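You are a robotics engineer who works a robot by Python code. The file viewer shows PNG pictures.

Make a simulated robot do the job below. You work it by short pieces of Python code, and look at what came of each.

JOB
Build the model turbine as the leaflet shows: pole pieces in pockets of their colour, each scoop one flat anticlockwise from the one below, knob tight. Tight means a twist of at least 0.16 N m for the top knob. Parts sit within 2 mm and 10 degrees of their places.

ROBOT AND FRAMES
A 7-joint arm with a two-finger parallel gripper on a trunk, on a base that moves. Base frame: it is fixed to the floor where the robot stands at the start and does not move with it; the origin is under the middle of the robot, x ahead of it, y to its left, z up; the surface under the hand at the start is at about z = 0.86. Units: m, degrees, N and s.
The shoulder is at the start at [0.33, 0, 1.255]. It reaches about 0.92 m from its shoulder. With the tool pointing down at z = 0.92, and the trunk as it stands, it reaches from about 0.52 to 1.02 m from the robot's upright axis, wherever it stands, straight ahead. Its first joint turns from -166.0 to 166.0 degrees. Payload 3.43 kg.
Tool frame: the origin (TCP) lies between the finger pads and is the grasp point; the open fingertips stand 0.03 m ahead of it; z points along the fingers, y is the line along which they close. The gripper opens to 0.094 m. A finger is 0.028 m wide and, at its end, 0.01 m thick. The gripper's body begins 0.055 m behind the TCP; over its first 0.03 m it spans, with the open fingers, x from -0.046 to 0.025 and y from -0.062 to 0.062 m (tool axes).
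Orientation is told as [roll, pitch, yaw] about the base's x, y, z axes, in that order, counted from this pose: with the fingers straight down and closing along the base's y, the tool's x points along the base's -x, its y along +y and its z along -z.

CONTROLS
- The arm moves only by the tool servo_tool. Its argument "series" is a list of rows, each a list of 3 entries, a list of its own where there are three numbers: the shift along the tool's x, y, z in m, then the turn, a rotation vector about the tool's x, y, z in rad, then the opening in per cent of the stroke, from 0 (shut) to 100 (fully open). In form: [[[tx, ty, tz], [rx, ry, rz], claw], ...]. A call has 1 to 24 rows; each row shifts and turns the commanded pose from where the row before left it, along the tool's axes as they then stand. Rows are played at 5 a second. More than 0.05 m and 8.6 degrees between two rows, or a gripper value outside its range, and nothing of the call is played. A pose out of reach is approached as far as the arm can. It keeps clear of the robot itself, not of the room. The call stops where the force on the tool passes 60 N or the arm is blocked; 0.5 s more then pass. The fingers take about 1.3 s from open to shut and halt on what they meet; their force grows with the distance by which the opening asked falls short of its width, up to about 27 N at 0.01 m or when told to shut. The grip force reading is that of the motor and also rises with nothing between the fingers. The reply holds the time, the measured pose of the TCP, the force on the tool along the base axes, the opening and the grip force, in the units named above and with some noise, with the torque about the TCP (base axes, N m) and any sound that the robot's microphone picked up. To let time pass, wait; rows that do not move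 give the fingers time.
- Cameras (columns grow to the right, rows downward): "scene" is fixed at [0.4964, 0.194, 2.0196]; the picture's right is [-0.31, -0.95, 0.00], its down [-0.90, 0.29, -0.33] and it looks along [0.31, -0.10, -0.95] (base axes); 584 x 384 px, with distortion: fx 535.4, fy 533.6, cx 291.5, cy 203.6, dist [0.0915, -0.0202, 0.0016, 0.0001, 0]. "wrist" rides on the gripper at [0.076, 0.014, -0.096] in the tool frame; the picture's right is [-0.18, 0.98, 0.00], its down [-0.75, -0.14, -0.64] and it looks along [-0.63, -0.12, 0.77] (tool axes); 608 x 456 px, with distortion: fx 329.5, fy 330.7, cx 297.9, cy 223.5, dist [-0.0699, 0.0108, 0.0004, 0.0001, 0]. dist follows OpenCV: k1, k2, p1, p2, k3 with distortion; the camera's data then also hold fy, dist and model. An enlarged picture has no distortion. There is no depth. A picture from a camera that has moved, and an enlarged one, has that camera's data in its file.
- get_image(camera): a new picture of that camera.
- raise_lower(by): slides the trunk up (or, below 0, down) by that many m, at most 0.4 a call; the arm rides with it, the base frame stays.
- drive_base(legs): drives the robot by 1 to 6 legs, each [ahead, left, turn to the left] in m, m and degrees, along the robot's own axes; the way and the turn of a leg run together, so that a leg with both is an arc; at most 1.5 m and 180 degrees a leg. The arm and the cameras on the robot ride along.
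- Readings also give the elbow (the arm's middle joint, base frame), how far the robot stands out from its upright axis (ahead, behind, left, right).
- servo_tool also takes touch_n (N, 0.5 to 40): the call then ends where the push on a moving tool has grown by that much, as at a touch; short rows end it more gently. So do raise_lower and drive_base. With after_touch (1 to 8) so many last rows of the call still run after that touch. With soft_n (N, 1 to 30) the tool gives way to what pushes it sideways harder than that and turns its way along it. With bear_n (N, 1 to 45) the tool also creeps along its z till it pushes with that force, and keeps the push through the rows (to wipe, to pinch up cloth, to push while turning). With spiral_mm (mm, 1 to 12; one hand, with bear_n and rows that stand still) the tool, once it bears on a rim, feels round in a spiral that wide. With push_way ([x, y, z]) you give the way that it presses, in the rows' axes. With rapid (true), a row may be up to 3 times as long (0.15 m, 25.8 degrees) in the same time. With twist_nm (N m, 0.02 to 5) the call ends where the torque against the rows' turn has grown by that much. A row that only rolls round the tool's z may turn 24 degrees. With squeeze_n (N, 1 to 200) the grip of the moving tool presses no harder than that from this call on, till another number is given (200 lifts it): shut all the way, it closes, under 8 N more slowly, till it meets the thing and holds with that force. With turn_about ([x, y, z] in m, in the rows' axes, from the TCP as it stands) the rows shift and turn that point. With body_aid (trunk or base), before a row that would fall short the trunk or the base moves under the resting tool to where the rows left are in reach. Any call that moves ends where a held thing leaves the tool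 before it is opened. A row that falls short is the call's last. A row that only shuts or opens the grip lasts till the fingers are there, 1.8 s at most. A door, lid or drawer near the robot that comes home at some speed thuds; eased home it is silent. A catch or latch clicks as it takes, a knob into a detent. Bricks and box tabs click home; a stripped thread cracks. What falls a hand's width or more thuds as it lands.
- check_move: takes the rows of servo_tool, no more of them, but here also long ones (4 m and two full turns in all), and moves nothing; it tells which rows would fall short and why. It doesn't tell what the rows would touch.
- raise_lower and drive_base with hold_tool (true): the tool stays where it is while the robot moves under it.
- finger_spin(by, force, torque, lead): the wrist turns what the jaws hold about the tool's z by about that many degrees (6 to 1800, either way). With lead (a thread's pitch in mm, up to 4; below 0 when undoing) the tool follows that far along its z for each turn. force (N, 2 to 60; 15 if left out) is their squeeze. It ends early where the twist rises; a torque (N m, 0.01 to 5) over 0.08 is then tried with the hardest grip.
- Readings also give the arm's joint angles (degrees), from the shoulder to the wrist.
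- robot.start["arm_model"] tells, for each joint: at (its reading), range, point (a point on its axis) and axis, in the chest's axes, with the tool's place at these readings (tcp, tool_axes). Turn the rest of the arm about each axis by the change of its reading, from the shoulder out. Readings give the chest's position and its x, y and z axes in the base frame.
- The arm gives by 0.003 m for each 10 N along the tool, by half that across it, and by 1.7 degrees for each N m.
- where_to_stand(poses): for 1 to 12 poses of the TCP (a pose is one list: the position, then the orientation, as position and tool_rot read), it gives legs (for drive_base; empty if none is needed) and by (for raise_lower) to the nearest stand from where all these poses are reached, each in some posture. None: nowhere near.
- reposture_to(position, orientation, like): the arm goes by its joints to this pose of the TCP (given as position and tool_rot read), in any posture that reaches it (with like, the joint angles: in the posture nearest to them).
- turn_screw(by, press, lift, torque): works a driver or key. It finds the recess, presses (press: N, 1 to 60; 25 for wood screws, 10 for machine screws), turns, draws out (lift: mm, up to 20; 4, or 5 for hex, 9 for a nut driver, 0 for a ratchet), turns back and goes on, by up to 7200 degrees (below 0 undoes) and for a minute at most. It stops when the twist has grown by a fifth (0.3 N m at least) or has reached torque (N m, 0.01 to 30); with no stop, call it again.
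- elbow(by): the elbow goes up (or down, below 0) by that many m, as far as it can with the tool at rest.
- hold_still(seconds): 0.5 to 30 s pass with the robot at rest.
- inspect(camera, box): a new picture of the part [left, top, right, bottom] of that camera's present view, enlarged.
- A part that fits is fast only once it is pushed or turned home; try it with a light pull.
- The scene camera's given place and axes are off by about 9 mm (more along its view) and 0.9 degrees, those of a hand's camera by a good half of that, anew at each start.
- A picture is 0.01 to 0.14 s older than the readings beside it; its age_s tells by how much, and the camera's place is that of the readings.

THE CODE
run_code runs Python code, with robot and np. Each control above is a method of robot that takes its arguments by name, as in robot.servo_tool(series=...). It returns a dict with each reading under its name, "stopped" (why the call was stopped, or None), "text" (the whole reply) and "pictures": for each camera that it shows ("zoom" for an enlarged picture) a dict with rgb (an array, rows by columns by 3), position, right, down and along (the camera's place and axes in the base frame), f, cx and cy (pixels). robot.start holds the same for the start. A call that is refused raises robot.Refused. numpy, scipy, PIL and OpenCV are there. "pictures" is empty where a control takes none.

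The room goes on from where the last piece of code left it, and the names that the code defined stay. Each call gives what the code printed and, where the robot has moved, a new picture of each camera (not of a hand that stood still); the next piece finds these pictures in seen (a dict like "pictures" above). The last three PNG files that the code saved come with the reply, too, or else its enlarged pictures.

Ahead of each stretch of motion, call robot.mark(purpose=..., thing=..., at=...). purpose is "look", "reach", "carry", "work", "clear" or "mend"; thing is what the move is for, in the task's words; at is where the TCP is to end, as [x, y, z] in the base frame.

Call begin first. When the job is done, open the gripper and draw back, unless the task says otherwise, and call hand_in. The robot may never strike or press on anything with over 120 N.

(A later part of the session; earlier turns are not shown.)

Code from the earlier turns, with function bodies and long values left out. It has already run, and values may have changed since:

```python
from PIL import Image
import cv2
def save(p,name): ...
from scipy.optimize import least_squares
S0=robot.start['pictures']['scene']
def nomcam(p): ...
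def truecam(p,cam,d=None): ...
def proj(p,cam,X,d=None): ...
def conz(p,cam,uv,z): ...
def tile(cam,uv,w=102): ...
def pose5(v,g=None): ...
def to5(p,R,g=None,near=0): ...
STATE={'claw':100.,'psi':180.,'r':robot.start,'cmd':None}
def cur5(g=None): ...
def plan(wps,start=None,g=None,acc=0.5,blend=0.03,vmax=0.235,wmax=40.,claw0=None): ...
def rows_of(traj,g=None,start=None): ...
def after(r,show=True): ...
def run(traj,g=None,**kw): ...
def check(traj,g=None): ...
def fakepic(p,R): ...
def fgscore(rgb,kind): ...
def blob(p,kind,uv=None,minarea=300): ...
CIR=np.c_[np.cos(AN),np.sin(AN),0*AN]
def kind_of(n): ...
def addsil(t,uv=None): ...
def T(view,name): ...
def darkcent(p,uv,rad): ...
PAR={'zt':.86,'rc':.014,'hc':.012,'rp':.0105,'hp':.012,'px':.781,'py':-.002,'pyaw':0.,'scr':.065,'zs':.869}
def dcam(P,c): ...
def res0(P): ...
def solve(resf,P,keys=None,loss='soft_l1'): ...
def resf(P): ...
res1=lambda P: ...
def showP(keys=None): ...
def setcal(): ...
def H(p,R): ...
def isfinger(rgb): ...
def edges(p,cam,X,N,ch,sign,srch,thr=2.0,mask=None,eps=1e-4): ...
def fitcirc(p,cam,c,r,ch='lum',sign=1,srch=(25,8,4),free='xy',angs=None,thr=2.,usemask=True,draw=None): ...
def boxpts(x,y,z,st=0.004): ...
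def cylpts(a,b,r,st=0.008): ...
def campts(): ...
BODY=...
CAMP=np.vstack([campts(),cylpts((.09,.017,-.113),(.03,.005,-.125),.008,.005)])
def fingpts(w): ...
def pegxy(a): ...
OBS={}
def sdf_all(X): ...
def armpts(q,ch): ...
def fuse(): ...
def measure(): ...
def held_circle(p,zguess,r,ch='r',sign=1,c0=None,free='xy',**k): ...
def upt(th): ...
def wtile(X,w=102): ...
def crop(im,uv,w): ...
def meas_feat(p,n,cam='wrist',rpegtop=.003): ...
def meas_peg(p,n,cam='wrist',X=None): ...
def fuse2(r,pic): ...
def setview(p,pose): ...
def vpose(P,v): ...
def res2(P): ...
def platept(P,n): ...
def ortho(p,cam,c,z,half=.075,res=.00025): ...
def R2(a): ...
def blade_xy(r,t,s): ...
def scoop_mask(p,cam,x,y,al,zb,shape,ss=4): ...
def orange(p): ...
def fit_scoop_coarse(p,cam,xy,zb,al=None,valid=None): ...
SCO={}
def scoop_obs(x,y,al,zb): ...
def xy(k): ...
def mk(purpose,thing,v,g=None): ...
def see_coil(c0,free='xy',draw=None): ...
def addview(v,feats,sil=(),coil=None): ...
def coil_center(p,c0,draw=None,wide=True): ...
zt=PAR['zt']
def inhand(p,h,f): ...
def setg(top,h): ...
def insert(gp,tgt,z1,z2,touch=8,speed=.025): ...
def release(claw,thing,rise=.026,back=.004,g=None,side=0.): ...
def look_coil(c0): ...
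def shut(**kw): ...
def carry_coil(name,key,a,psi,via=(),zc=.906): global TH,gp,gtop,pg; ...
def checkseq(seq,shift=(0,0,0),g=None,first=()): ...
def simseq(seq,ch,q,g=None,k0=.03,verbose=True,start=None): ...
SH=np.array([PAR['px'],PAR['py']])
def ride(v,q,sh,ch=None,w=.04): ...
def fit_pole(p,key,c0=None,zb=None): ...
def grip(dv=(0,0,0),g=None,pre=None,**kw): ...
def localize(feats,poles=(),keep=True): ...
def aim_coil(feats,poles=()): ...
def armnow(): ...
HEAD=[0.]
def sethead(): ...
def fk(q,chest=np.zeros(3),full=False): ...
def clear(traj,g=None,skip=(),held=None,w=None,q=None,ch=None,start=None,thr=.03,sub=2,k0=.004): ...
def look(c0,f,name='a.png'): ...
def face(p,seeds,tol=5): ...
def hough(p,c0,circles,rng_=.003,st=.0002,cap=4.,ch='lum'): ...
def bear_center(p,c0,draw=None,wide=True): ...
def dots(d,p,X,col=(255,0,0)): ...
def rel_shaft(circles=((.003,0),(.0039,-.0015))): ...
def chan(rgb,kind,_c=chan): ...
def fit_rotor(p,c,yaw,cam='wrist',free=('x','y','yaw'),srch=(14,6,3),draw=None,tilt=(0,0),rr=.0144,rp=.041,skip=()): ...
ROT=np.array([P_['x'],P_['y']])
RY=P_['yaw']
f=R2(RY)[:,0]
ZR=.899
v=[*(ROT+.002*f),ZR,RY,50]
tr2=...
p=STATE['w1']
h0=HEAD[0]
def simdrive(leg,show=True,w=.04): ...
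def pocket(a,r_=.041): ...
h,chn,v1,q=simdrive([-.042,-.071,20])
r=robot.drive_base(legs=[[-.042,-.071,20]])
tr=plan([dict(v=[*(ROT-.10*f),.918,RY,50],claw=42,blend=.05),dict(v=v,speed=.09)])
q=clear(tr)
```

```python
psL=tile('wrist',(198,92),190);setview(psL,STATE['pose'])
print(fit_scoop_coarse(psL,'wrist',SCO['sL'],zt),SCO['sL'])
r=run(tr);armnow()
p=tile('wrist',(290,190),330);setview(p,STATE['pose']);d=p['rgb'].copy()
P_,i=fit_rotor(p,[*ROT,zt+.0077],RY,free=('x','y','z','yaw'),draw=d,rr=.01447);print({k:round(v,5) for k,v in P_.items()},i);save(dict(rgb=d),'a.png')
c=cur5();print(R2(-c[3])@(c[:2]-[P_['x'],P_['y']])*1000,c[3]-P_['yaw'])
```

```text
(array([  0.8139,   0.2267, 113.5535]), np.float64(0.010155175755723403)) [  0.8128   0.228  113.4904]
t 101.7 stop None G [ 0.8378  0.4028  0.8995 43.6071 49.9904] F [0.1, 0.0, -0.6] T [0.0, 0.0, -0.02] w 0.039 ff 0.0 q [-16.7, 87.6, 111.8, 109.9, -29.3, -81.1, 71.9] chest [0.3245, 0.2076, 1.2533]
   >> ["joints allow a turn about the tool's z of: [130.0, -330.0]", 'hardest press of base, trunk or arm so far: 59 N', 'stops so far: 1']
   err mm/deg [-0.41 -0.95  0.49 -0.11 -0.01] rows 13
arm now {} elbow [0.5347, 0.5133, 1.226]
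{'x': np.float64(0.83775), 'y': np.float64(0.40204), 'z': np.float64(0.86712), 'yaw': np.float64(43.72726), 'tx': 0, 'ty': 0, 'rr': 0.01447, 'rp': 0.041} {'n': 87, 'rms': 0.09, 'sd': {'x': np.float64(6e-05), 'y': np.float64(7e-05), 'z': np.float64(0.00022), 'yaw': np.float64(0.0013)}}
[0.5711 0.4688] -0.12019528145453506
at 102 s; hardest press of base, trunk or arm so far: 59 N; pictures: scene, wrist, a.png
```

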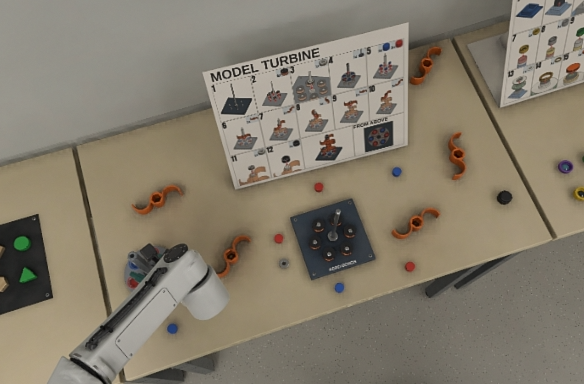

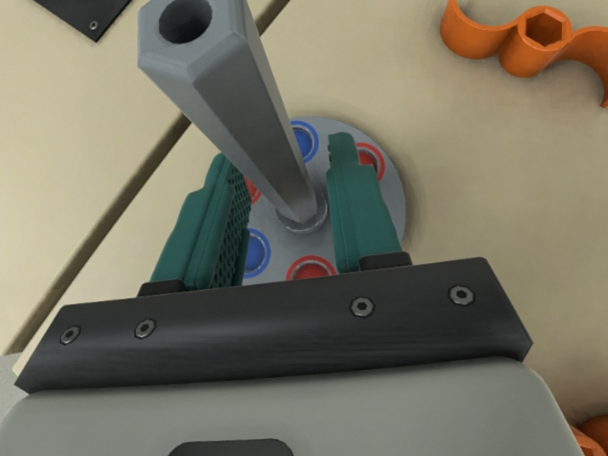

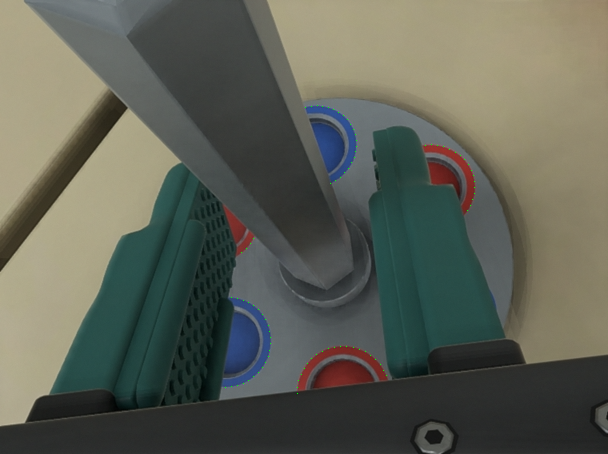

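```python
ps3=tile('wrist',(520,50),190);setview(ps3,STATE['pose'])
SCO['sL']=np.array([.8139,.2267,113.55]);OBS['sL']=scoop_obs(*SCO['sL'],zt)
x,e=fit_scoop_coarse(ps3,'wrist',SCO['s3'],zt,SCO['s3'][2]);print(x,e,SCO['s3'])
def tube_top(z0,c0,free='xy'):
    p=tile('wrist',(186,30));setview(p,STATE['pose']);d=p['rgb'].copy()
    c=conz(p,'wrist',proj(p,'wrist',conz(STATE['pic'],'wrist',(186,20),z0))[0],z0)
    x,i=fitcirc(p,'wrist',c,.0044,'lum',1,free='xyr',srch=(30,10,4),draw=d,usemask=False);return x,i,d
setview(STATE['pic'],STATE['pose'])
x0,i,d=tube_top(1.0135,ROT);print('top before',x0,i['n'],i['rms'])
shut()
p=tile('wrist',(290,190),260);setview(p,STATE['pose']);d=p['rgb'].copy()
P_,i=fit_rotor(p,[P_['x'],P_['y'],zt+.0077],RY,free=('x','y','z','yaw'),draw=d,rr=.01447);print({k:round(v,5) for k,v in P_.items()},i);save(dict(rgb=d),'a.png')
setview(STATE['pic'],STATE['pose'])
x1,i,d=tube_top(1.0135,ROT);print('top after',x1,i['n'],i['rms']);save(dict(rgb=d),'b.png')
```

```text
[ 0.994   0.3502 86.9006] 0.010588743782920674 [ 0.9927  0.3504 87.2833]
top before [0.8367 0.3995 1.0135 0.0041] 63 0.4572228661726469
t 102.7 stop None G [ 0.838   0.4028  0.8993 43.5655 50.0096] F [0.4, -0.4, 0.2] T [-0.02, -0.05, -0.02] w 0.0218 ff 27.3 q [-16.7, 87.6, 111.8, 109.9, -29.2, -81.0, 71.9] chest [0.3245, 0.2076, 1.2533]
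   >> ['mean force: [-0.01, 0.2, 0.18]', "joints allow a turn about the tool's z of: [130.0, -330.0]", 'hardest press of base, trunk or arm so far: 59 N', 'stops so far: 1']
{'x': np.float64(0.83744), 'y': np.float64(0.40242), 'z': np.float64(0.86717), 'yaw': np.float64(43.65114), 'tx': 0, 'ty': 0, 'rr': 0.01447, 'rp': 0.041} {'n': 87, 'rms': 0.09, 'sd': {'x': np.float64(7e-05), 'y': np.float64(5e-05), 'z': np.float64(0.00017), 'yaw': np.float64(0.00114)}}
top after [0.8364 0.4    1.0135 0.0041] 65 0.4759954173445379
at 103 s; hardest press of base, trunk or arm so far: 59 N; pictures: scene, wrist, a.png, b.png
```

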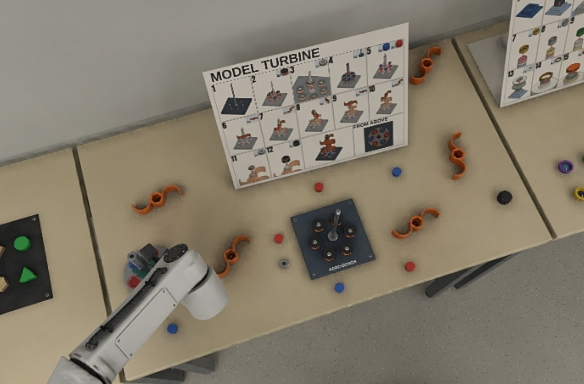

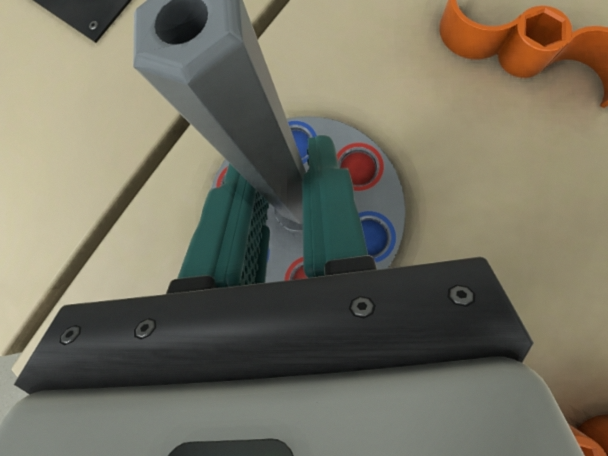

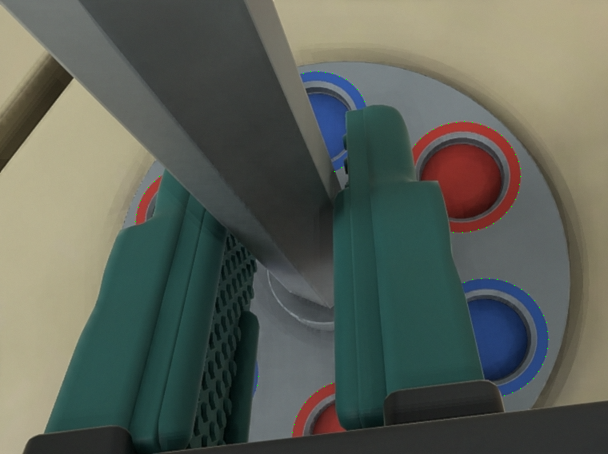

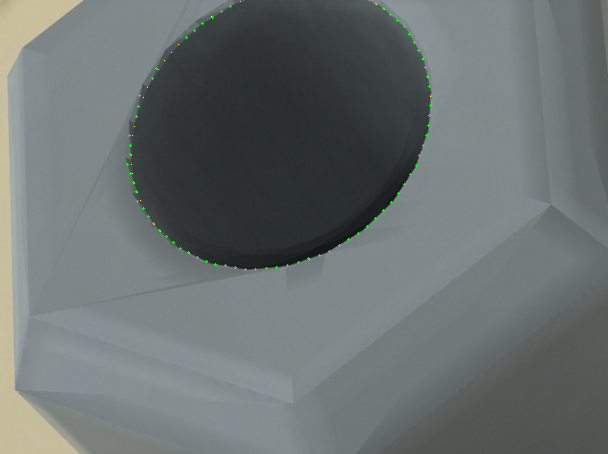

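```python
SCO['s3']=np.array([.994,.3502,86.9]);OBS['s3']=scoop_obs(*SCO['s3'],zt)
o,R=STATE['pose'];gp=R.T@(np.array([P_['x'],P_['y'],zt])-o);gdisc=R.T@(np.array([P_['x'],P_['y'],P_['z']])-o);TH=cur5()[4];dyaw=P_['yaw']-cur5()[3]
gtt=R.T@(x1[:3]-o);PSI=-35
c=cur5(gp);OBS.pop('rotor')
held=lambda v:np.vstack([np.r_[v[:3]]+r_*CIR[::3] for r_ in(.058,.04,.02,.001)])
tr=plan([dict(v=[*c[:2],.94,c[3],TH],claw=0,blend=.04),dict(v=[.815,.17,1.085,0,TH],blend=.07),dict(v=[*SH,1.088,PSI,TH],blend=.015),dict(v=[*SH,1.070,PSI,TH],speed=.06)],g=gp,vmax=.2,wmax=30,acc=.35)
q=clear(tr,g=gp,w=.022,held=held);rc=check(tr,g=gp)
if 'every row' in rc['text']:
    mk('carry','rotor',[*SH,.8845,PSI,TH],gp);r=run(tr,g=gp);armnow()
```

```text
clear: held-table 4@0, held-shaft 11@18 | ik 0.0000 margin 17 min j1 -19 (j2 97) min|j6| 55 max j4 129 end [  2. 103.  87. 126. -58. -55. 115.]
check: every row is in reach
t 107.0 stop None G [  0.7857   0.0001   1.11   -34.7998  49.9943] F [-0.4, -1.3, -1.5] T [-0.01, 0.02, 0.01] w 0.0218 ff 26.5 q [2.4, 105.8, 88.7, 125.5, -58.4, -53.3, 113.3] chest [0.3245, 0.2075, 1.2528]
   >> ["joints allow a turn about the tool's z of: [40.0, -360.0]", 'hardest press of base, trunk or arm so far: 59 N', 'stops so far: 1']
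   err mm/deg [ 0.57 -1.61  0.15  0.2  -0.02] rows 19
arm now {} elbow [0.6172, 0.415, 1.3565]
at 107 s; hardest press of base, trunk or arm so far: 59 N; pictures: scene, wrist
```

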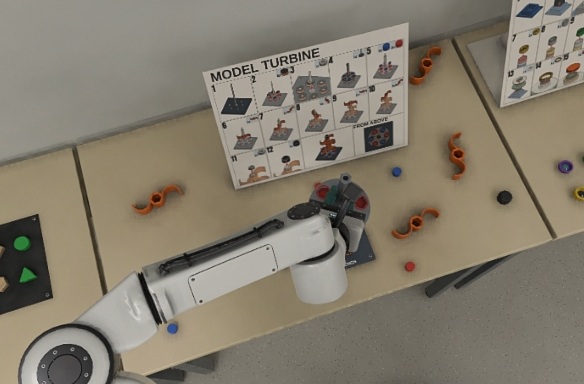

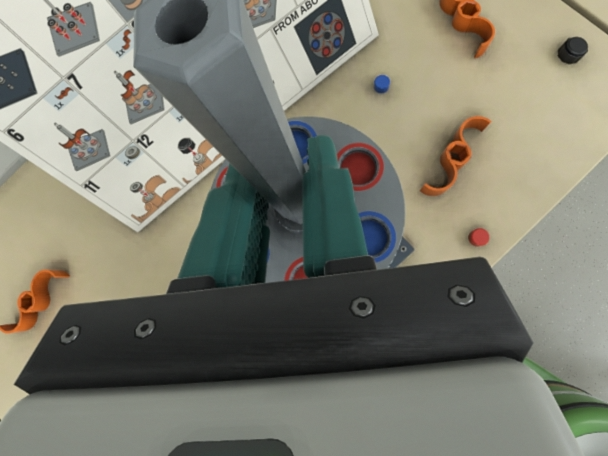

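```python
o,R=localize(['sNR'],['blM','rR'])
p=tile('wrist',(290,190),260);setview(p,STATE['pose'])
P_,i=fit_rotor(p,o+R@gdisc,cur5()[3]+dyaw,free=('x','y','z','yaw'),rr=.01447,srch=(6,3));print({k:round(v,5) for k,v in P_.items()},i,o+R@gdisc)
setview(STATE['pic'],STATE['pose']);xt,i,d=tube_top((o+R@gtt)[2],SH);print(xt,o+R@gtt)
ps_=tile('scene',(340,198),98);d=ps_['rgb'].copy()
P2,i=fit_rotor(ps_,o+R@gdisc,P_['yaw'],cam='scene',free=('x','y','yaw'),rr=.01447,srch=(6,3),draw=d);print({k:round(v,5) for k,v in P2.items()},i)
print('bottom',cur5(gp),SH);save(dict(rgb=d),'a.png')
```

```text
sNR [ 0.37 -1.52] 0.0 99 0
  view w13 shift [-0.21  1.01  0.08  0.09  0.01 -0.03] res [0.  0.6] sil px 1.0
{'x': np.float64(0.78493), 'y': np.float64(0.00177), 'z': np.float64(1.07784), 'yaw': np.float64(-34.73632), 'tx': 0, 'ty': 0, 'rr': 0.01447, 'rp': 0.041} {'n': 87, 'rms': 0.13, 'sd': {'x': np.float64(6e-05), 'y': np.float64(6e-05), 'z': np.float64(0.00017), 'yaw': np.float64(0.00113)}} [0.785  0.0017 1.0779]
[0.7824 0.002  1.2242 0.0041] [0.7824 0.002  1.2242]
{'x': np.float64(0.785), 'y': np.float64(0.00198), 'z': np.float64(1.0779), 'yaw': np.float64(-34.72083), 'tx': 0, 'ty': 0, 'rr': 0.01447, 'rp': 0.041} {'n': 64, 'rms': 0.28, 'sd': {'x': np.float64(7e-05), 'y': np.float64(7e-05), 'yaw': np.float64(0.00165)}}
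bottom [  0.785    0.0017   1.0702 -34.8249  49.9356] [0.7846 0.0022]
at 107 s; hardest press of base, trunk or arm so far: 59 N; pictures: b.png, a.png
```

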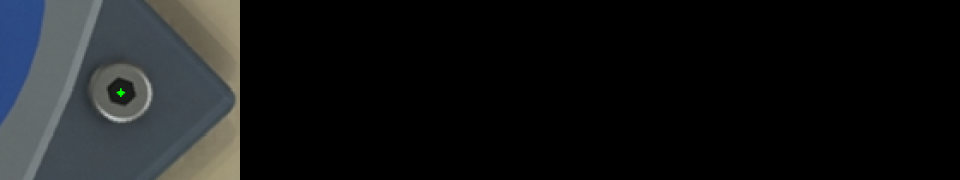

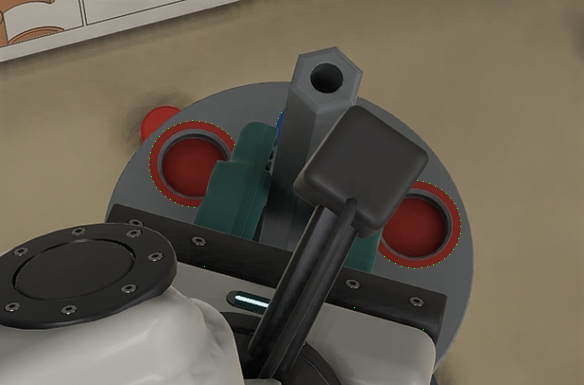

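```python
c=cur5(gp)
tr=plan([dict(v=[*SH,1.065,c[3],c[4]],speed=.02,blend=.002),dict(v=[*SH,1.036,c[3],c[4]],speed=.02)],g=gp)
r=run(tr,g=gp,soft_n=2,touch_n=10);print(cur5(gp))
```

```text
t 109.2 stop None G [  0.7858   0.0018   1.0762 -34.7587  49.986 ] F [-0.3, -0.7, -1.0] T [-0.02, 0.01, -0.03] w 0.0218 ff 27.2 q [3.3, 102.0, 92.2, 126.4, -52.2, -53.9, 111.2] chest [0.3245, 0.2075, 1.2528]
   >> ["joints allow a turn about the tool's z of: [50.0, -360.0]", 'hardest press of base, trunk or arm so far: 59 N', 'stops so far: 1']
   err mm/deg [0.66 0.06 0.39 0.07 0.05] rows 9
[  0.7853   0.0023   1.0364 -34.7587  49.986 ]
at 109 s; hardest press of base, trunk or arm so far: 59 N; pictures: scene, wrist
```

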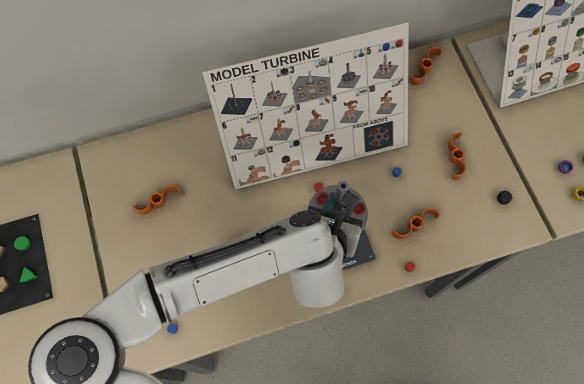

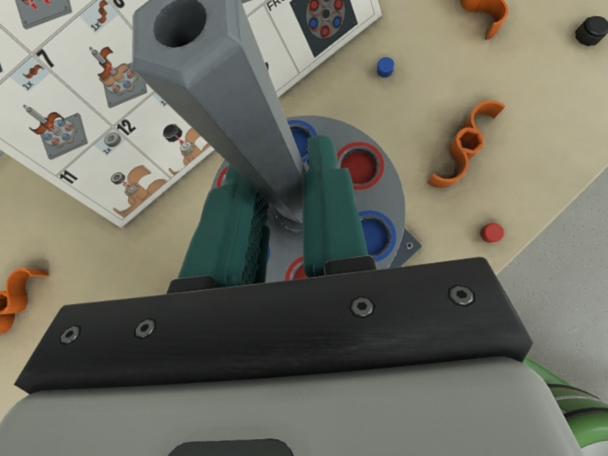

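```python
c=cur5(gp)
tr=plan([dict(v=[c[0]-.0003,c[1]-.0003,.897,c[3],c[4]],speed=.06,blend=0),dict(v=[c[0]-.0003,c[1]-.0003,.8835,c[3],c[4]],speed=.022)],g=gp)
r=run(tr,g=gp,soft_n=2);print(cur5(gp))
```

```text
t 112.8 stop None G [  0.7858   0.0012   0.9249 -34.7948  50.1548] F [1.4, -1.2, 4.1] T [0.03, -0.03, -0.01] w 0.0218 ff 26.7 q [5.5, 84.6, 107.3, 123.2, -27.3, -53.9, 107.1] chest [0.3244, 0.2075, 1.2529]
   >> ["joints allow a turn about the tool's z of: [130.0, -360.0]", 'hardest press of base, trunk or arm so far: 59 N', 'stops so far: 1']
   err mm/deg [ 0.49 -0.32  1.53 -0.04  0.17] rows 16
[  0.7855   0.0017   0.885  -34.7948  50.1548]
at 113 s; hardest press of base, trunk or arm so far: 59 N; pictures: scene, wrist
```

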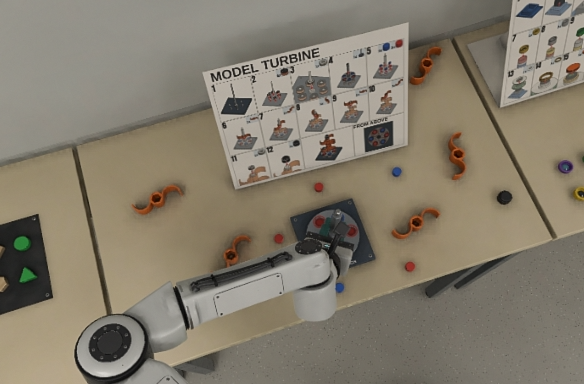

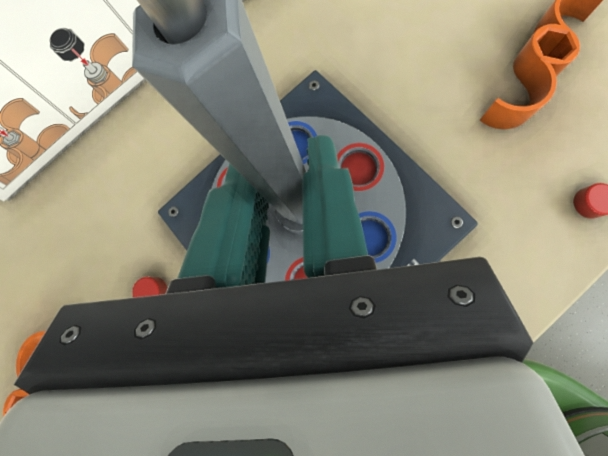

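```python
c=cur5();f=R2(c[3])[:,0]
e=np.r_[c[:2]-.042*f,c[2]+.006,c[3:]]
mk('clear','rotor',e)
tr=np.vstack([np.r_[c,36],plan([dict(v=e,claw=36)],claw0=36)])
r=run(tr)
o,R=localize(['sFL','sNR','sFR'])
p=tile('wrist',(285,140),230);setview(p,STATE['pose']);d=p['rgb'].copy()
P_,i=fit_rotor(p,[*SH,.8927],-35,free=('x','y','z','yaw'),rr=.01447,draw=d);print({k:round(v,5) for k,v in P_.items()},i);save(dict(rgb=d),'a.png')
RY=P_['yaw'];ZD=P_['z']
X=np.r_[pocket(RY+300),ZD];p=wtile(X);setview(p,STATE['pose']);d=p['rgb'].copy()
for r_,dz in((.0118,0),(.0105,-.0013),(.0105,-.006)): dots(d,p,X+[0,0,dz]+r_*CIR,(255,255,0))
Image.fromarray(d).resize((1216,912),Image.LANCZOS).save('c.png')
```

```text
t 114.4 stop None G [  0.7523   0.025    0.9311 -34.7974  50.1548] F [0.3, 0.3, 0.4] T [-0.05, 0.02, 0.02] w 0.0339 ff 0.1 q [0.6, 85.0, 108.3, 130.8, -25.4, -56.6, 105.8] chest [0.3245, 0.2075, 1.2528]
   >> ["joints allow a turn about the tool's z of: [130.0, -360.0]", 'hardest press of base, trunk or arm so far: 59 N', 'stops so far: 1']
   err mm/deg [ 0.99 -0.17  0.22 -0.   -0.  ] rows 4
  sFL [ 0.4  -0.72] 0.0 99 0
  sNR [ 0.45 -0.83] 0.0 99 0
  sFR [ 0.44 -0.69] 0.0 99 0
  view w14 shift [-0.4   0.73 -0.04  0.02 -0.01 -0.03] res [-0.   0.2 -0.1  0.3  0.1 -0.3] sil px 
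{'x': np.float64(0.78477), 'y': np.float64(0.00266), 'z': np.float64(0.89328), 'yaw': np.float64(-34.80961), 'tx': 0, 'ty': 0, 'rr': 0.01447, 'rp': 0.041} {'n': 164, 'rms': 0.08, 'sd': {'x': np.float64(6e-05), 'y': np.float64(4e-05), 'z': np.float64(0.00012), 'yaw': np.float64(0.00069)}}
at 114 s; hardest press of base, trunk or arm so far: 59 N; pictures: scene, wrist, b.png, a.png, c.png
```

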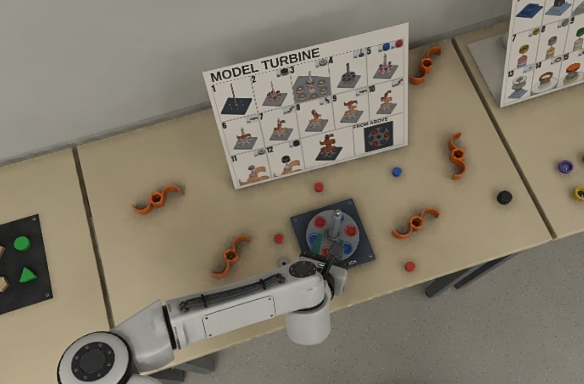

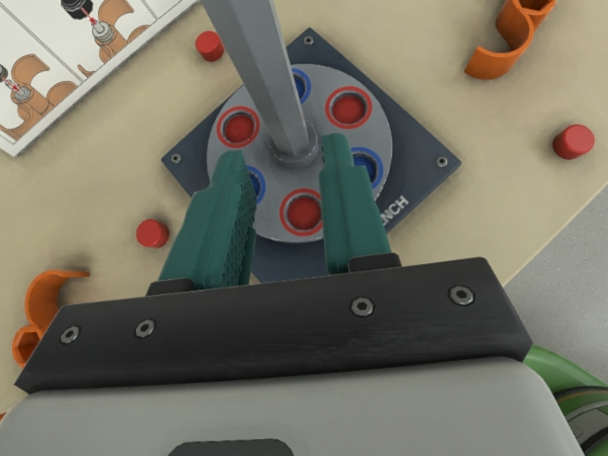

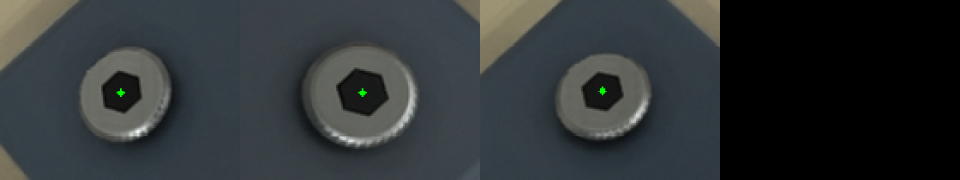

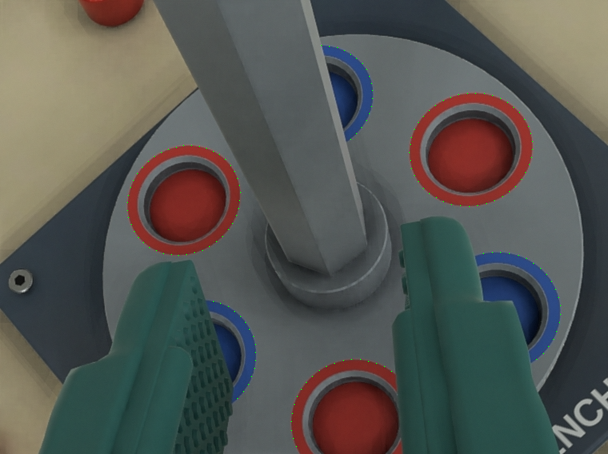

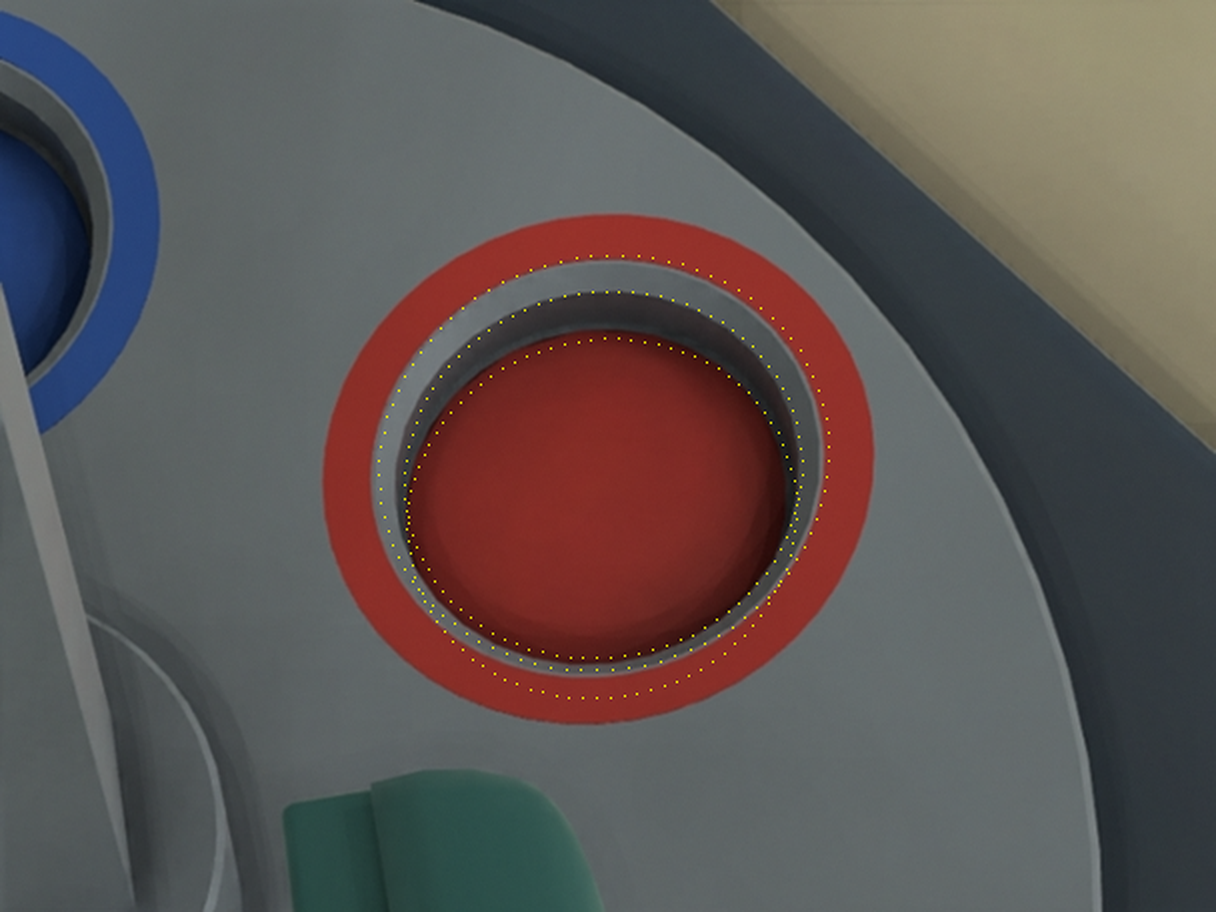

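```python
RC=np.array([P_['x'],P_['y']]);RC=SH.copy()
OBS['rotor']=[(*SH,.058,.8935),(*SH,.014,.905),(*SH,.0102,1.037)]
ZP=.8658
def reach_pole(name,key,psi,via,claw=36,go=True,zc=.90,thr=.025,vmax=.22,wmax=36):
    v=[*xy(key),ZP,psi,50]
    tr=plan([dict(v=[*w,50],blend=.04,claw=claw) for w in via]+[dict(v=[*xy(key),zc,psi,50],claw=claw,blend=.02),dict(v=v,speed=.07)],vmax=vmax,wmax=wmax)
    clear(tr,thr=thr);rc=check(tr)
    if go and 'every row' in rc['text']:
        mk('reach',name,v);r=run(tr);armnow();return look_pole(np.r_[xy(key),zt])
    return tr
def pole_center(p,c0,draw=None,free='xy',srch=(40,12,4,3)):
    """c0 = bottom centre; uses the outline (far half of the top rim, near half of the foot)"""
    x=np.r_[c0,.0098];m=isfinger(p['rgb']);o,_=truecam(p,'wrist');u=x[:2]-o[:2];u/=np.linalg.norm(u)
    far=(CIR[:,:2]@u)>0;keep=np.abs(CIR[:,:2]@u)>.15;E=CIR[keep];dz=np.where(far,PAR['hp']-.0005,.0005)[keep];fi=['xyzr'.index(k) for k in free]
    md=lambda y:y[:3]+y[3]*E+np.outer(dz,[0,0,1])
    for sr in srch:
        i,f,n=edges(p,'wrist',md(x),E,'sat',-1,sr,2.,m)
        def rs(v):
            y=x.copy();y[fi]=v;return ((proj(p,'wrist',md(y)[i])-f)*n).sum(1)
        s=least_squares(rs,x[fi],x_scale=1e-3,loss='soft_l1' if sr>8 else 'cauchy');x[fi]=s.x
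    if draw is not None:
        dots(draw,p,md(x),(255,255,0))
        for q in f: cv2.circle(draw,(int(round(q[0])),int(round(q[1]))),1,(0,255,0),-1)
    g_=np.abs(s.fun)<2;return x,dict(n=int(g_.sum()),rms=float(np.sqrt(np.mean(s.fun[g_]**2))))
def look_pole(c0):
    p=wtile(c0+[0,0,.006]);setview(p,STATE['pose']);d=p['rgb'].copy()
    x,i=pole_center(p,c0);x,i=pole_center(p,x[:3],free='xyr',srch=(6,3),draw=d);save(dict(rgb=d),'a.png');c=cur5()
    print('  pole',x,i['n'],round(i['rms'],2),'corner rel (fwd,left,up) mm',np.r_[R2(-c[3])@(c[:2]-x[:2]),c[2]-zt].round(4)*1000);return x
x=reach_pole('blue pole piece 1','blF',-45,[[.69,.03,.925,-42]],zc=.895)
```

```text
clear: fing-table 6@6, fing-blF 7@6, fing-plate 10@6, fing-rotor 20@0 | ik 0.0000 margin 8 min j1 -4 (j2 78) min|j6| 52 max j4 139 end [ -4.  78. 121. 136. -12. -52. 109.]
check: every row is in reach
t 116.2 stop None G [  0.6734   0.0244   0.8635 -44.9716  49.9799] F [0.2, 0.4, -0.4] T [0.01, 0.01, 0.02] w 0.0339 ff 0.0 q [-3.5, 78.4, 121.1, 135.8, -11.1, -51.7, 108.3] chest [0.3244, 0.2075, 1.2528]
   >> ["joints allow a turn about the tool's z of: [120.0, -360.0]", 'hardest press of base, trunk or arm so far: 59 N', 'stops so far: 1']
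   err mm/deg [-1.23 -0.47 -2.26  0.03 -0.02] rows 7
arm now {} elbow [0.5885, 0.4531, 1.1585]
  pole [0.6746 0.0234 0.8595 0.0097] 70 0.67 corner rel (fwd,left,up) mm [-1.5 -0.1  4.1]
at 116 s; hardest press of base, trunk or arm so far: 59 N; pictures: scene, wrist, a.png
```

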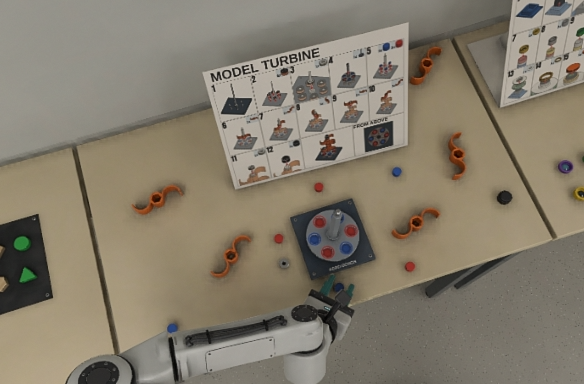

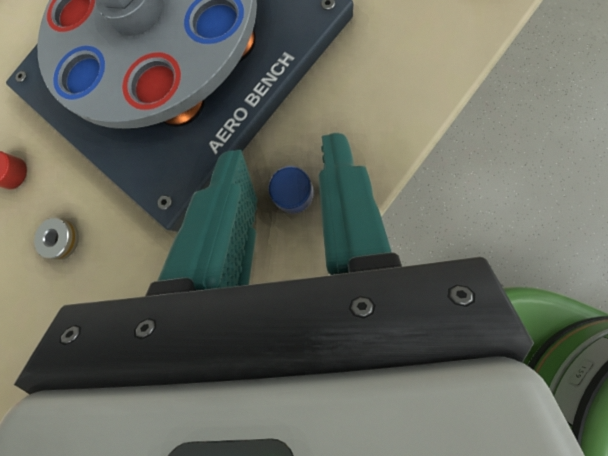

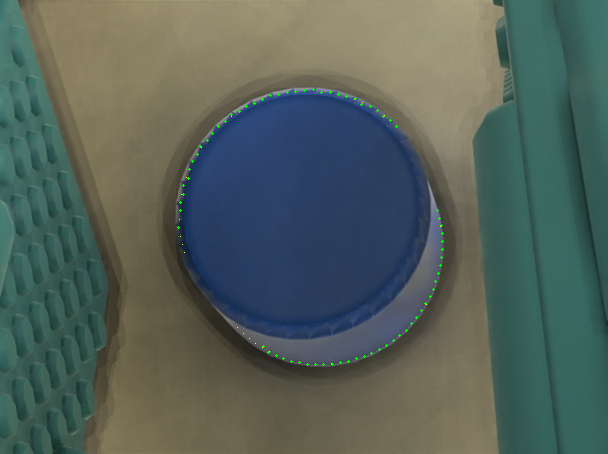

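```python
def grip_pole(x,pre=30):
    c=cur5();dv=np.r_[x[:2]-c[:2],ZP-c[2]]
    if np.linalg.norm(dv[:2])<.002 and -.0012<dv[2]<.0012: shut()
    else:
        v=c+np.r_[dv*.8,0,0];run(np.array([np.r_[v,pre+2],np.r_[v,pre-1],np.r_[v,0]]))
    global gp,TH,HELD0
    p=tile('wrist',(290,190));setview(p,STATE['pose']);d=p['rgb'].copy();HELD0=p
    c=cur5();y,i=pole_center(p,np.r_[(x[:2]+c[:2])/2,zt],draw=d,srch=(25,10,4,3));save(dict(rgb=d),'a.png')
    o,R=STATE['pose'];gp=R.T@(y[:3]-o);TH=c[4]
    print('  held',y,i,'corner rel',np.r_[R2(-c[3])@(c[:2]-y[:2]),c[2]-zt].round(4)*1000)
def carry_pole(name,key,a,psi,via,zc=.915,go=True,out=.001,vmax=.22,wmax=36):
    c=cur5(gp);pk=pocket(a,.041+out);OBS.pop(key,None)
    tr=plan([dict(v=[*c[:2],zc,c[3],TH],claw=0,blend=.025)]+[dict(v=[*w,TH],blend=.04) for w in via]+[dict(v=[*pk,.916,psi,TH],blend=.012,speed=.15),dict(v=[*pk,.902,psi,TH],speed=.06)],g=gp,vmax=vmax,wmax=wmax)
    clear(tr,g=gp,w=.019,thr=.025,held=lambda v:v[:3]+.01*CIR[::6]);rc=check(tr,g=gp)
    if go and 'every row' in rc['text']:
        mk('carry',name,[*pocket(a),.8883,psi,TH],gp);run(tr,g=gp);armnow()
    return tr
grip_pole(x)
tr=carry_pole('blue pole piece 1','blF',RY+120,-75,[[.765,.075,.918,-70]],go=False)
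```

```text
t 117.7 stop None G [  0.6741   0.0252   0.8663 -44.9661  49.9781] F [0.4, 0.3, 0.1] T [0.03, -0.03, -0.01] w 0.0185 ff 27.2 q [-3.5, 78.7, 120.8, 136.1, -11.5, -51.7, 108.2] chest [0.3244, 0.2075, 1.2528]
   >> ['mean force: [-0.11, 0.09, -0.12]', "joints allow a turn about the tool's z of: [120.0, -360.0]", 'hardest press of base, trunk or arm so far: 59 N', 'stops so far: 1']
   err mm/deg [-0.26  1.52  0.93  0.01 -0.  ] rows 3
  held [0.6753 0.0242 0.8595 0.0098] {'n': 37, 'rms': 0.7772303650035257} corner rel [-1.6 -0.2  6.8]
clear: held-table 6@0, held-rotor 9@8, fing-table 12@0, fing-rotor 13@8, fing-plate 18@0, held-peg90 18@8, fing-shaft 19@8, held-peg30 23@8, held-plate 24@0, fing-peg90 25@8 | ik 0.0000 margin 7 min j1 -4 (j2 92) min|j6| 2 max j4 140 end [ 10. 107. 130. 108. -20.   7. 111.]
check: every row is in reach
at 118 s; hardest press of base, trunk or arm so far: 59 N; pictures: scene, wrist, a.png
```

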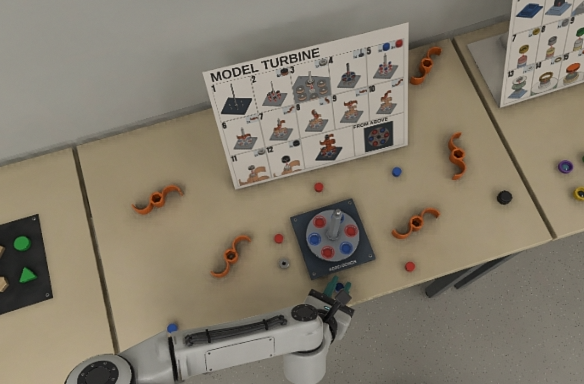

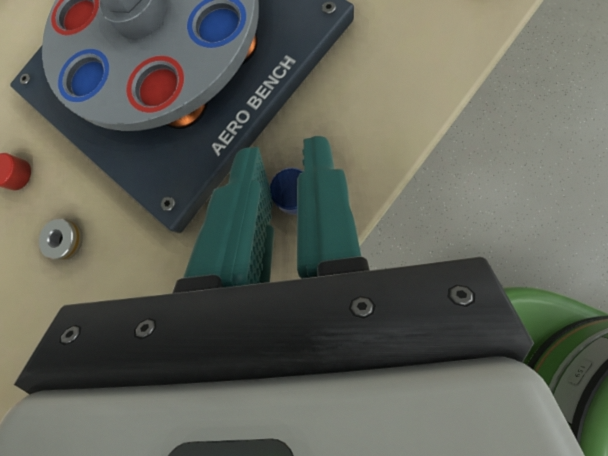

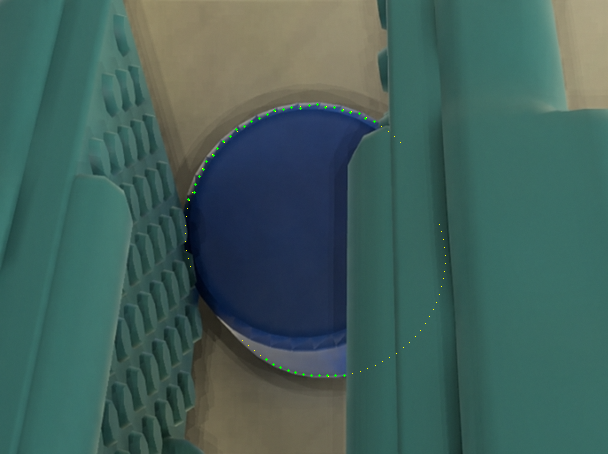

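```python
mk('carry','blue pole piece 1',[*pocket(RY+120),.8883,-75,TH],gp);run(tr,g=gp);armnow()
def aim_pole(k,feats=()):
    global RY
    if feats: localize(feats,keep=False) if False else localize(feats)
    o,R=STATE['pose']
    p=wtile(np.r_[SH,ZD]+[*(.012*R2(RY+60*k)[:,0]),0],250);setview(p,STATE['pose']);d=p['rgb'].copy()
    P_,i=fit_rotor(p,[*SH,ZD],RY,free=('x','y','z','yaw'),rr=.01447,draw=d,skip=(k,));save(dict(rgb=d),'c.png')
    print('  rotor',{k_:round(P_[k_],4) for k_ in('x','y','z','yaw')},i)
    RY=P_['yaw'];tg=np.array([P_['x'],P_['y']])+.041*R2(RY+60*k)[:,0]
    p=tile('wrist',(290,190));setview(p,STATE['pose']);d=p['rgb'].copy()
    y,i2=pole_center(p,o+R@gp,draw=d,srch=(5,3));dots(d,p,np.r_[tg,P_['z']]+.01447*CIR,(0,255,255))
    Image.fromarray(np.hstack([d,HELD0['rgb']])).save('a.png')
    c=cur5(gp);print('  pole',c,'refit',y,i2['n'],'target',tg,'off mm',(tg-c[:2])*1000)
    return tg,P_['z'],i['n']>50
tg,zd,ok=aim_pole(2)
```

```text
t 119.9 stop None G [  0.7882   0.0463   0.9093 -75.0645  49.7474] F [-0.4, -0.7, -0.6] T [-0.01, 0.0, -0.01] w 0.0185 ff 26.9 q [10.1, 106.7, 129.8, 108.5, -19.4, 7.0, 109.6] chest [0.3245, 0.2075, 1.2534]
   >> ["joints allow a turn about the tool's z of: [150.0, -320.0]", 'hardest press of base, trunk or arm so far: 59 N', 'stops so far: 1']
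   err mm/deg [ 0.7   0.83  0.5  -0.06 -0.23] rows 9
arm now {} elbow [0.6384, 0.3871, 1.3385]
  rotor {'x': np.float64(0.7852), 'y': np.float64(0.0017), 'z': np.float64(0.8924), 'yaw': np.float64(-34.8213)} {'n': 168, 'rms': 0.11, 'sd': {'x': np.float64(3e-05), 'y': np.float64(5e-05), 'z': np.float64(0.0001), 'yaw': np.float64(0.00068)}}
  pole [  0.7889   0.0449   0.9025 -75.0645  49.7474] refit [0.7889 0.0448 0.9025 0.0098] 30 target [0.7886 0.0426] off mm [-0.237  -2.3424]
at 120 s; hardest press of base, trunk or arm so far: 59 N; pictures: scene, wrist, c.png, a.png
```

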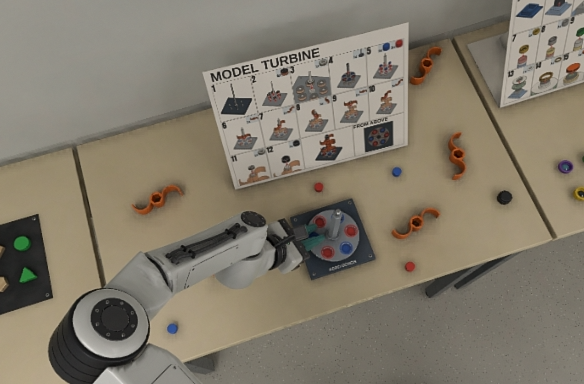

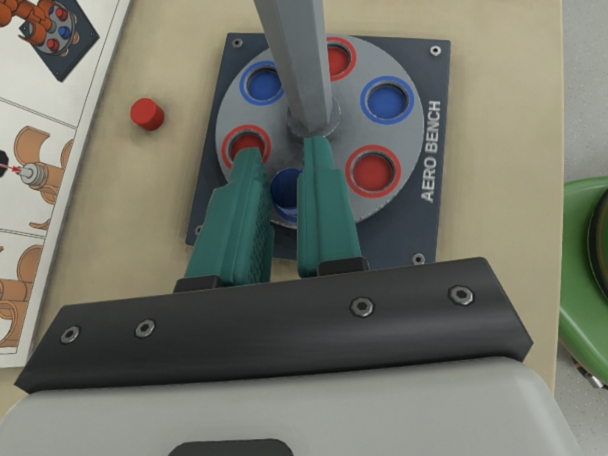

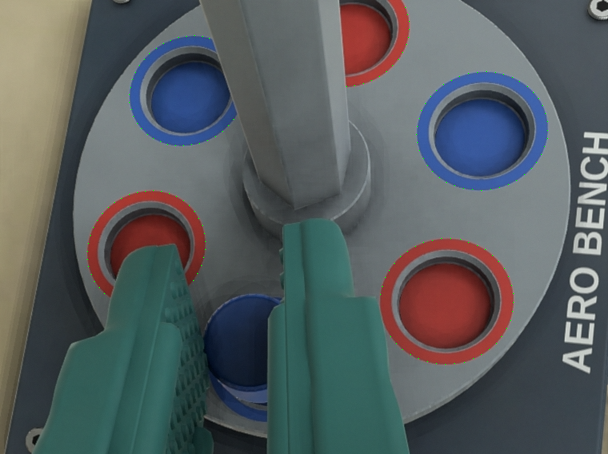

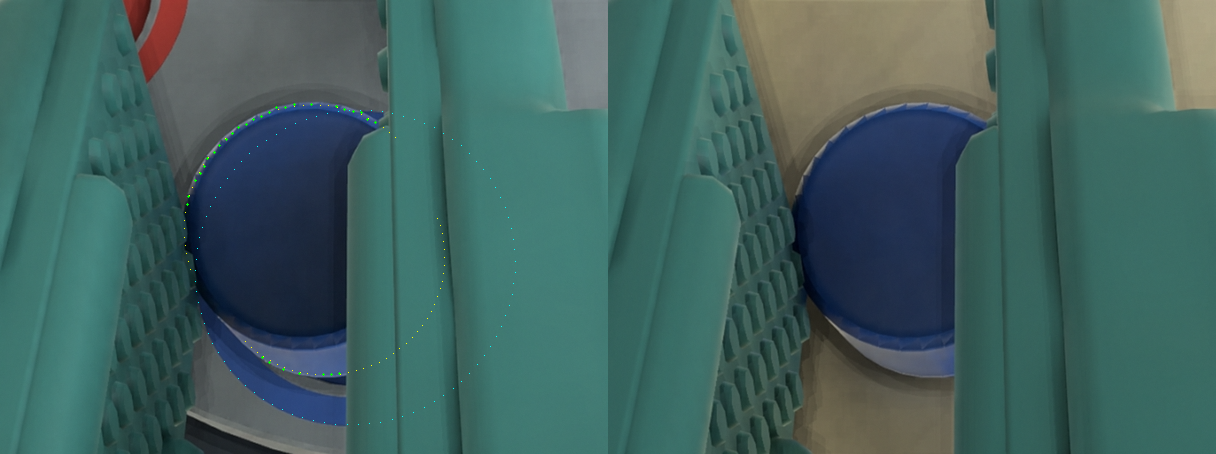

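```python
def insert_pole(tg,zd):
    c=cur5(gp)
    tr=plan([dict(v=[*tg,min(zd+.005,c[2]-.001),c[3],c[4]],speed=.022,blend=.002),dict(v=[*tg,zd-.0062,c[3],c[4]],speed=.02)],g=gp)
    r=run(tr,g=gp,touch_n=8);c=cur5(gp);print('  now',c,'depth mm',(zd-c[2])*1000)
    p=tile('wrist',(290,190));save(p,'a.png');return r
r=insert_pole(tg,zd)
```

```text
t 121.7 stop stopped in row 5: the force on the tool changed by as much as was asked; the commanded pose now lies on the row's line, as far along as the tool got G [  0.7877   0.0432   0.8955 -75.004   50.1654] F [0.7, -0.5, 1.8] T [-0.02, -0.05, 0.02] w 0.0185 ff 26.6 q [10.1, 104.1, 129.9, 107.3, -18.2, 6.7, 109.9] chest [0.3245, 0.2075, 1.2534]
   >> ["joints allow a turn about the tool's z of: [150.0, -320.0]", 'hardest press of base, trunk or arm so far: 59 N', 'stops so far: 1', "stopped in row 5: the force on the tool changed by as much as was asked; the commanded pose now lies on the row's line, as far along as the tool got"]
   err mm/deg [-0.31 -0.9   2.56  0.06  0.42] rows 5
  now [  0.7883   0.0417   0.8887 -75.004   50.1654] depth mm 3.6441176702127764
at 122 s; hardest press of base, trunk or arm so far: 59 N; pictures: scene, wrist, a.png
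```

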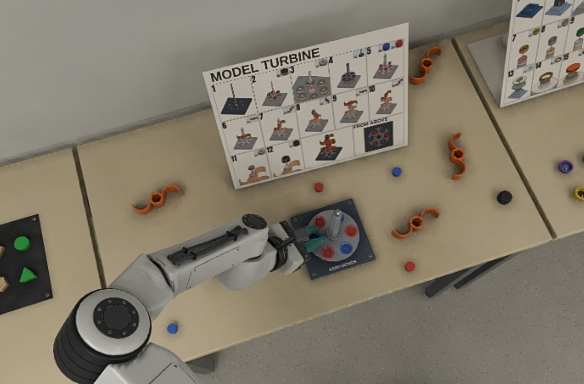

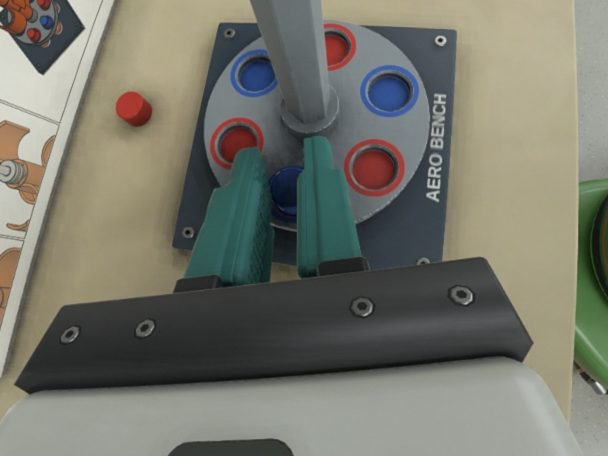

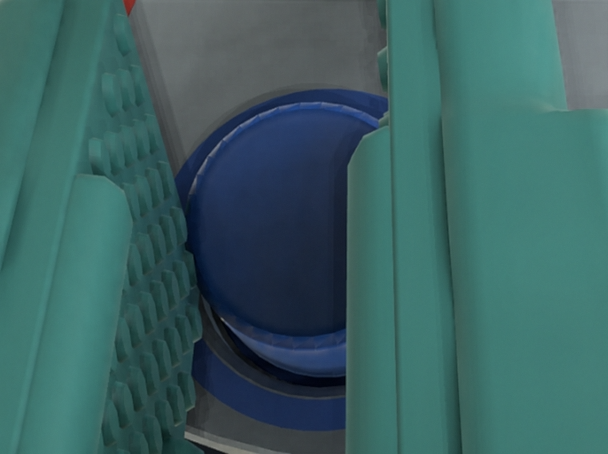

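```python
def pole_depth(k):
    p=wtile(np.r_[SH,ZD]+[*(.012*R2(RY+60*k)[:,0]),0],270);setview(p,STATE['pose'])
    P_,i=fit_rotor(p,[*SH,ZD],RY,free=('x','y','z','yaw'),rr=.01447,skip=(k,))
    tg=np.array([P_['x'],P_['y']])+.041*R2(P_['yaw']+60*k)[:,0];c=cur5(gp)
    print('  depth mm %.1f'%((P_['z']-c[2])*1000),'off mm',((c[:2]-tg)*1000).round(1),'yaw %.1f'%P_['yaw'],i['n']);return P_['z']-c[2],P_['yaw']
pole_depth(2)
```

```text
depth mm 4.3 off mm [ 0.  -0.5] yaw -34.8 170
at 122 s; hardest press of base, trunk or arm so far: 59 N; pictures: 470_zoom.png
```

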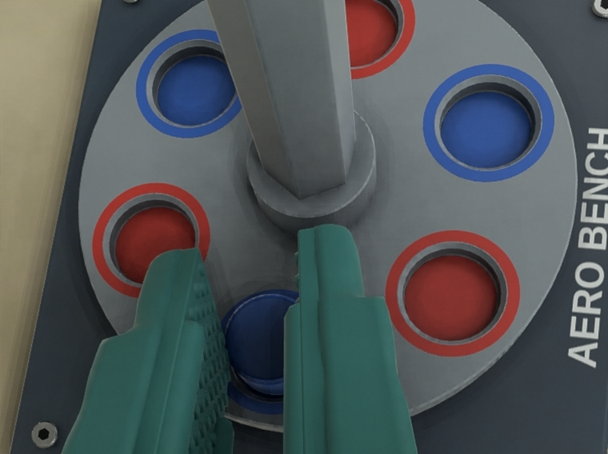

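```python
r=release(27,'blue pole piece 1',rise=.02,back=.006)
OBS['pole2']=[(*pocket(RY+120),.01,.901)]
for psi in(-75,-85):
    tr=reach_pole('red pole piece 1','rM',psi,[[.83,.065,.922,psi]],go=False,zc=.915,claw=33,thr=.03)
```

```text
t 123.3 stop None G [  0.7854   0.0472   0.9153 -75.0307  49.8939] F [0.2, 0.4, -0.3] T [0.0, 0.05, -0.01] w 0.0253 ff 0.0 q [9.6, 107.4, 129.5, 109.1, -18.9, 7.6, 108.2] chest [0.3245, 0.2075, 1.2534]
   >> ["joints allow a turn about the tool's z of: [150.0, -310.0]", 'hardest press of base, trunk or arm so far: 59 N', 'stops so far: 1']
   err mm/deg [-0.7  -1.78 -0.26 -0.03 -0.27] rows 4
clear: fing-rM 5@8, fing-table 6@8, body-rotor 12@8, fing-pole2 15@0, fing-rotor 16@0, fing-plate 17@8, fing-shaft 22@0, body-plate 23@8, body-peg30 25@8, fing-leaflet 25@8 | ik 0.0000 margin 13 min j1 10 (j2 108) min|j6| 8 max j4 109 end [ 27.  98. 134.  77. -12.  20.  98.]
check: every row is in reach
clear: fing-rM 5@8, fing-table 6@8, fing-pole2 15@0, fing-rotor 16@0, body-leaflet 17@8, fing-plate 19@8, fing-shaft 22@0, body-plate 23@8, fing-leaflet 24@8, body-rotor 28@8 | ik 0.0000 margin 14 min j1 10 (j2 108) min|j6| 9 max j4 108 end [ 28.  95. 133.  71.  -5.  32.  98.]
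check: every row is in reach
at 123 s; hardest press of base, trunk or arm so far: 59 N; pictures: scene, wrist
```

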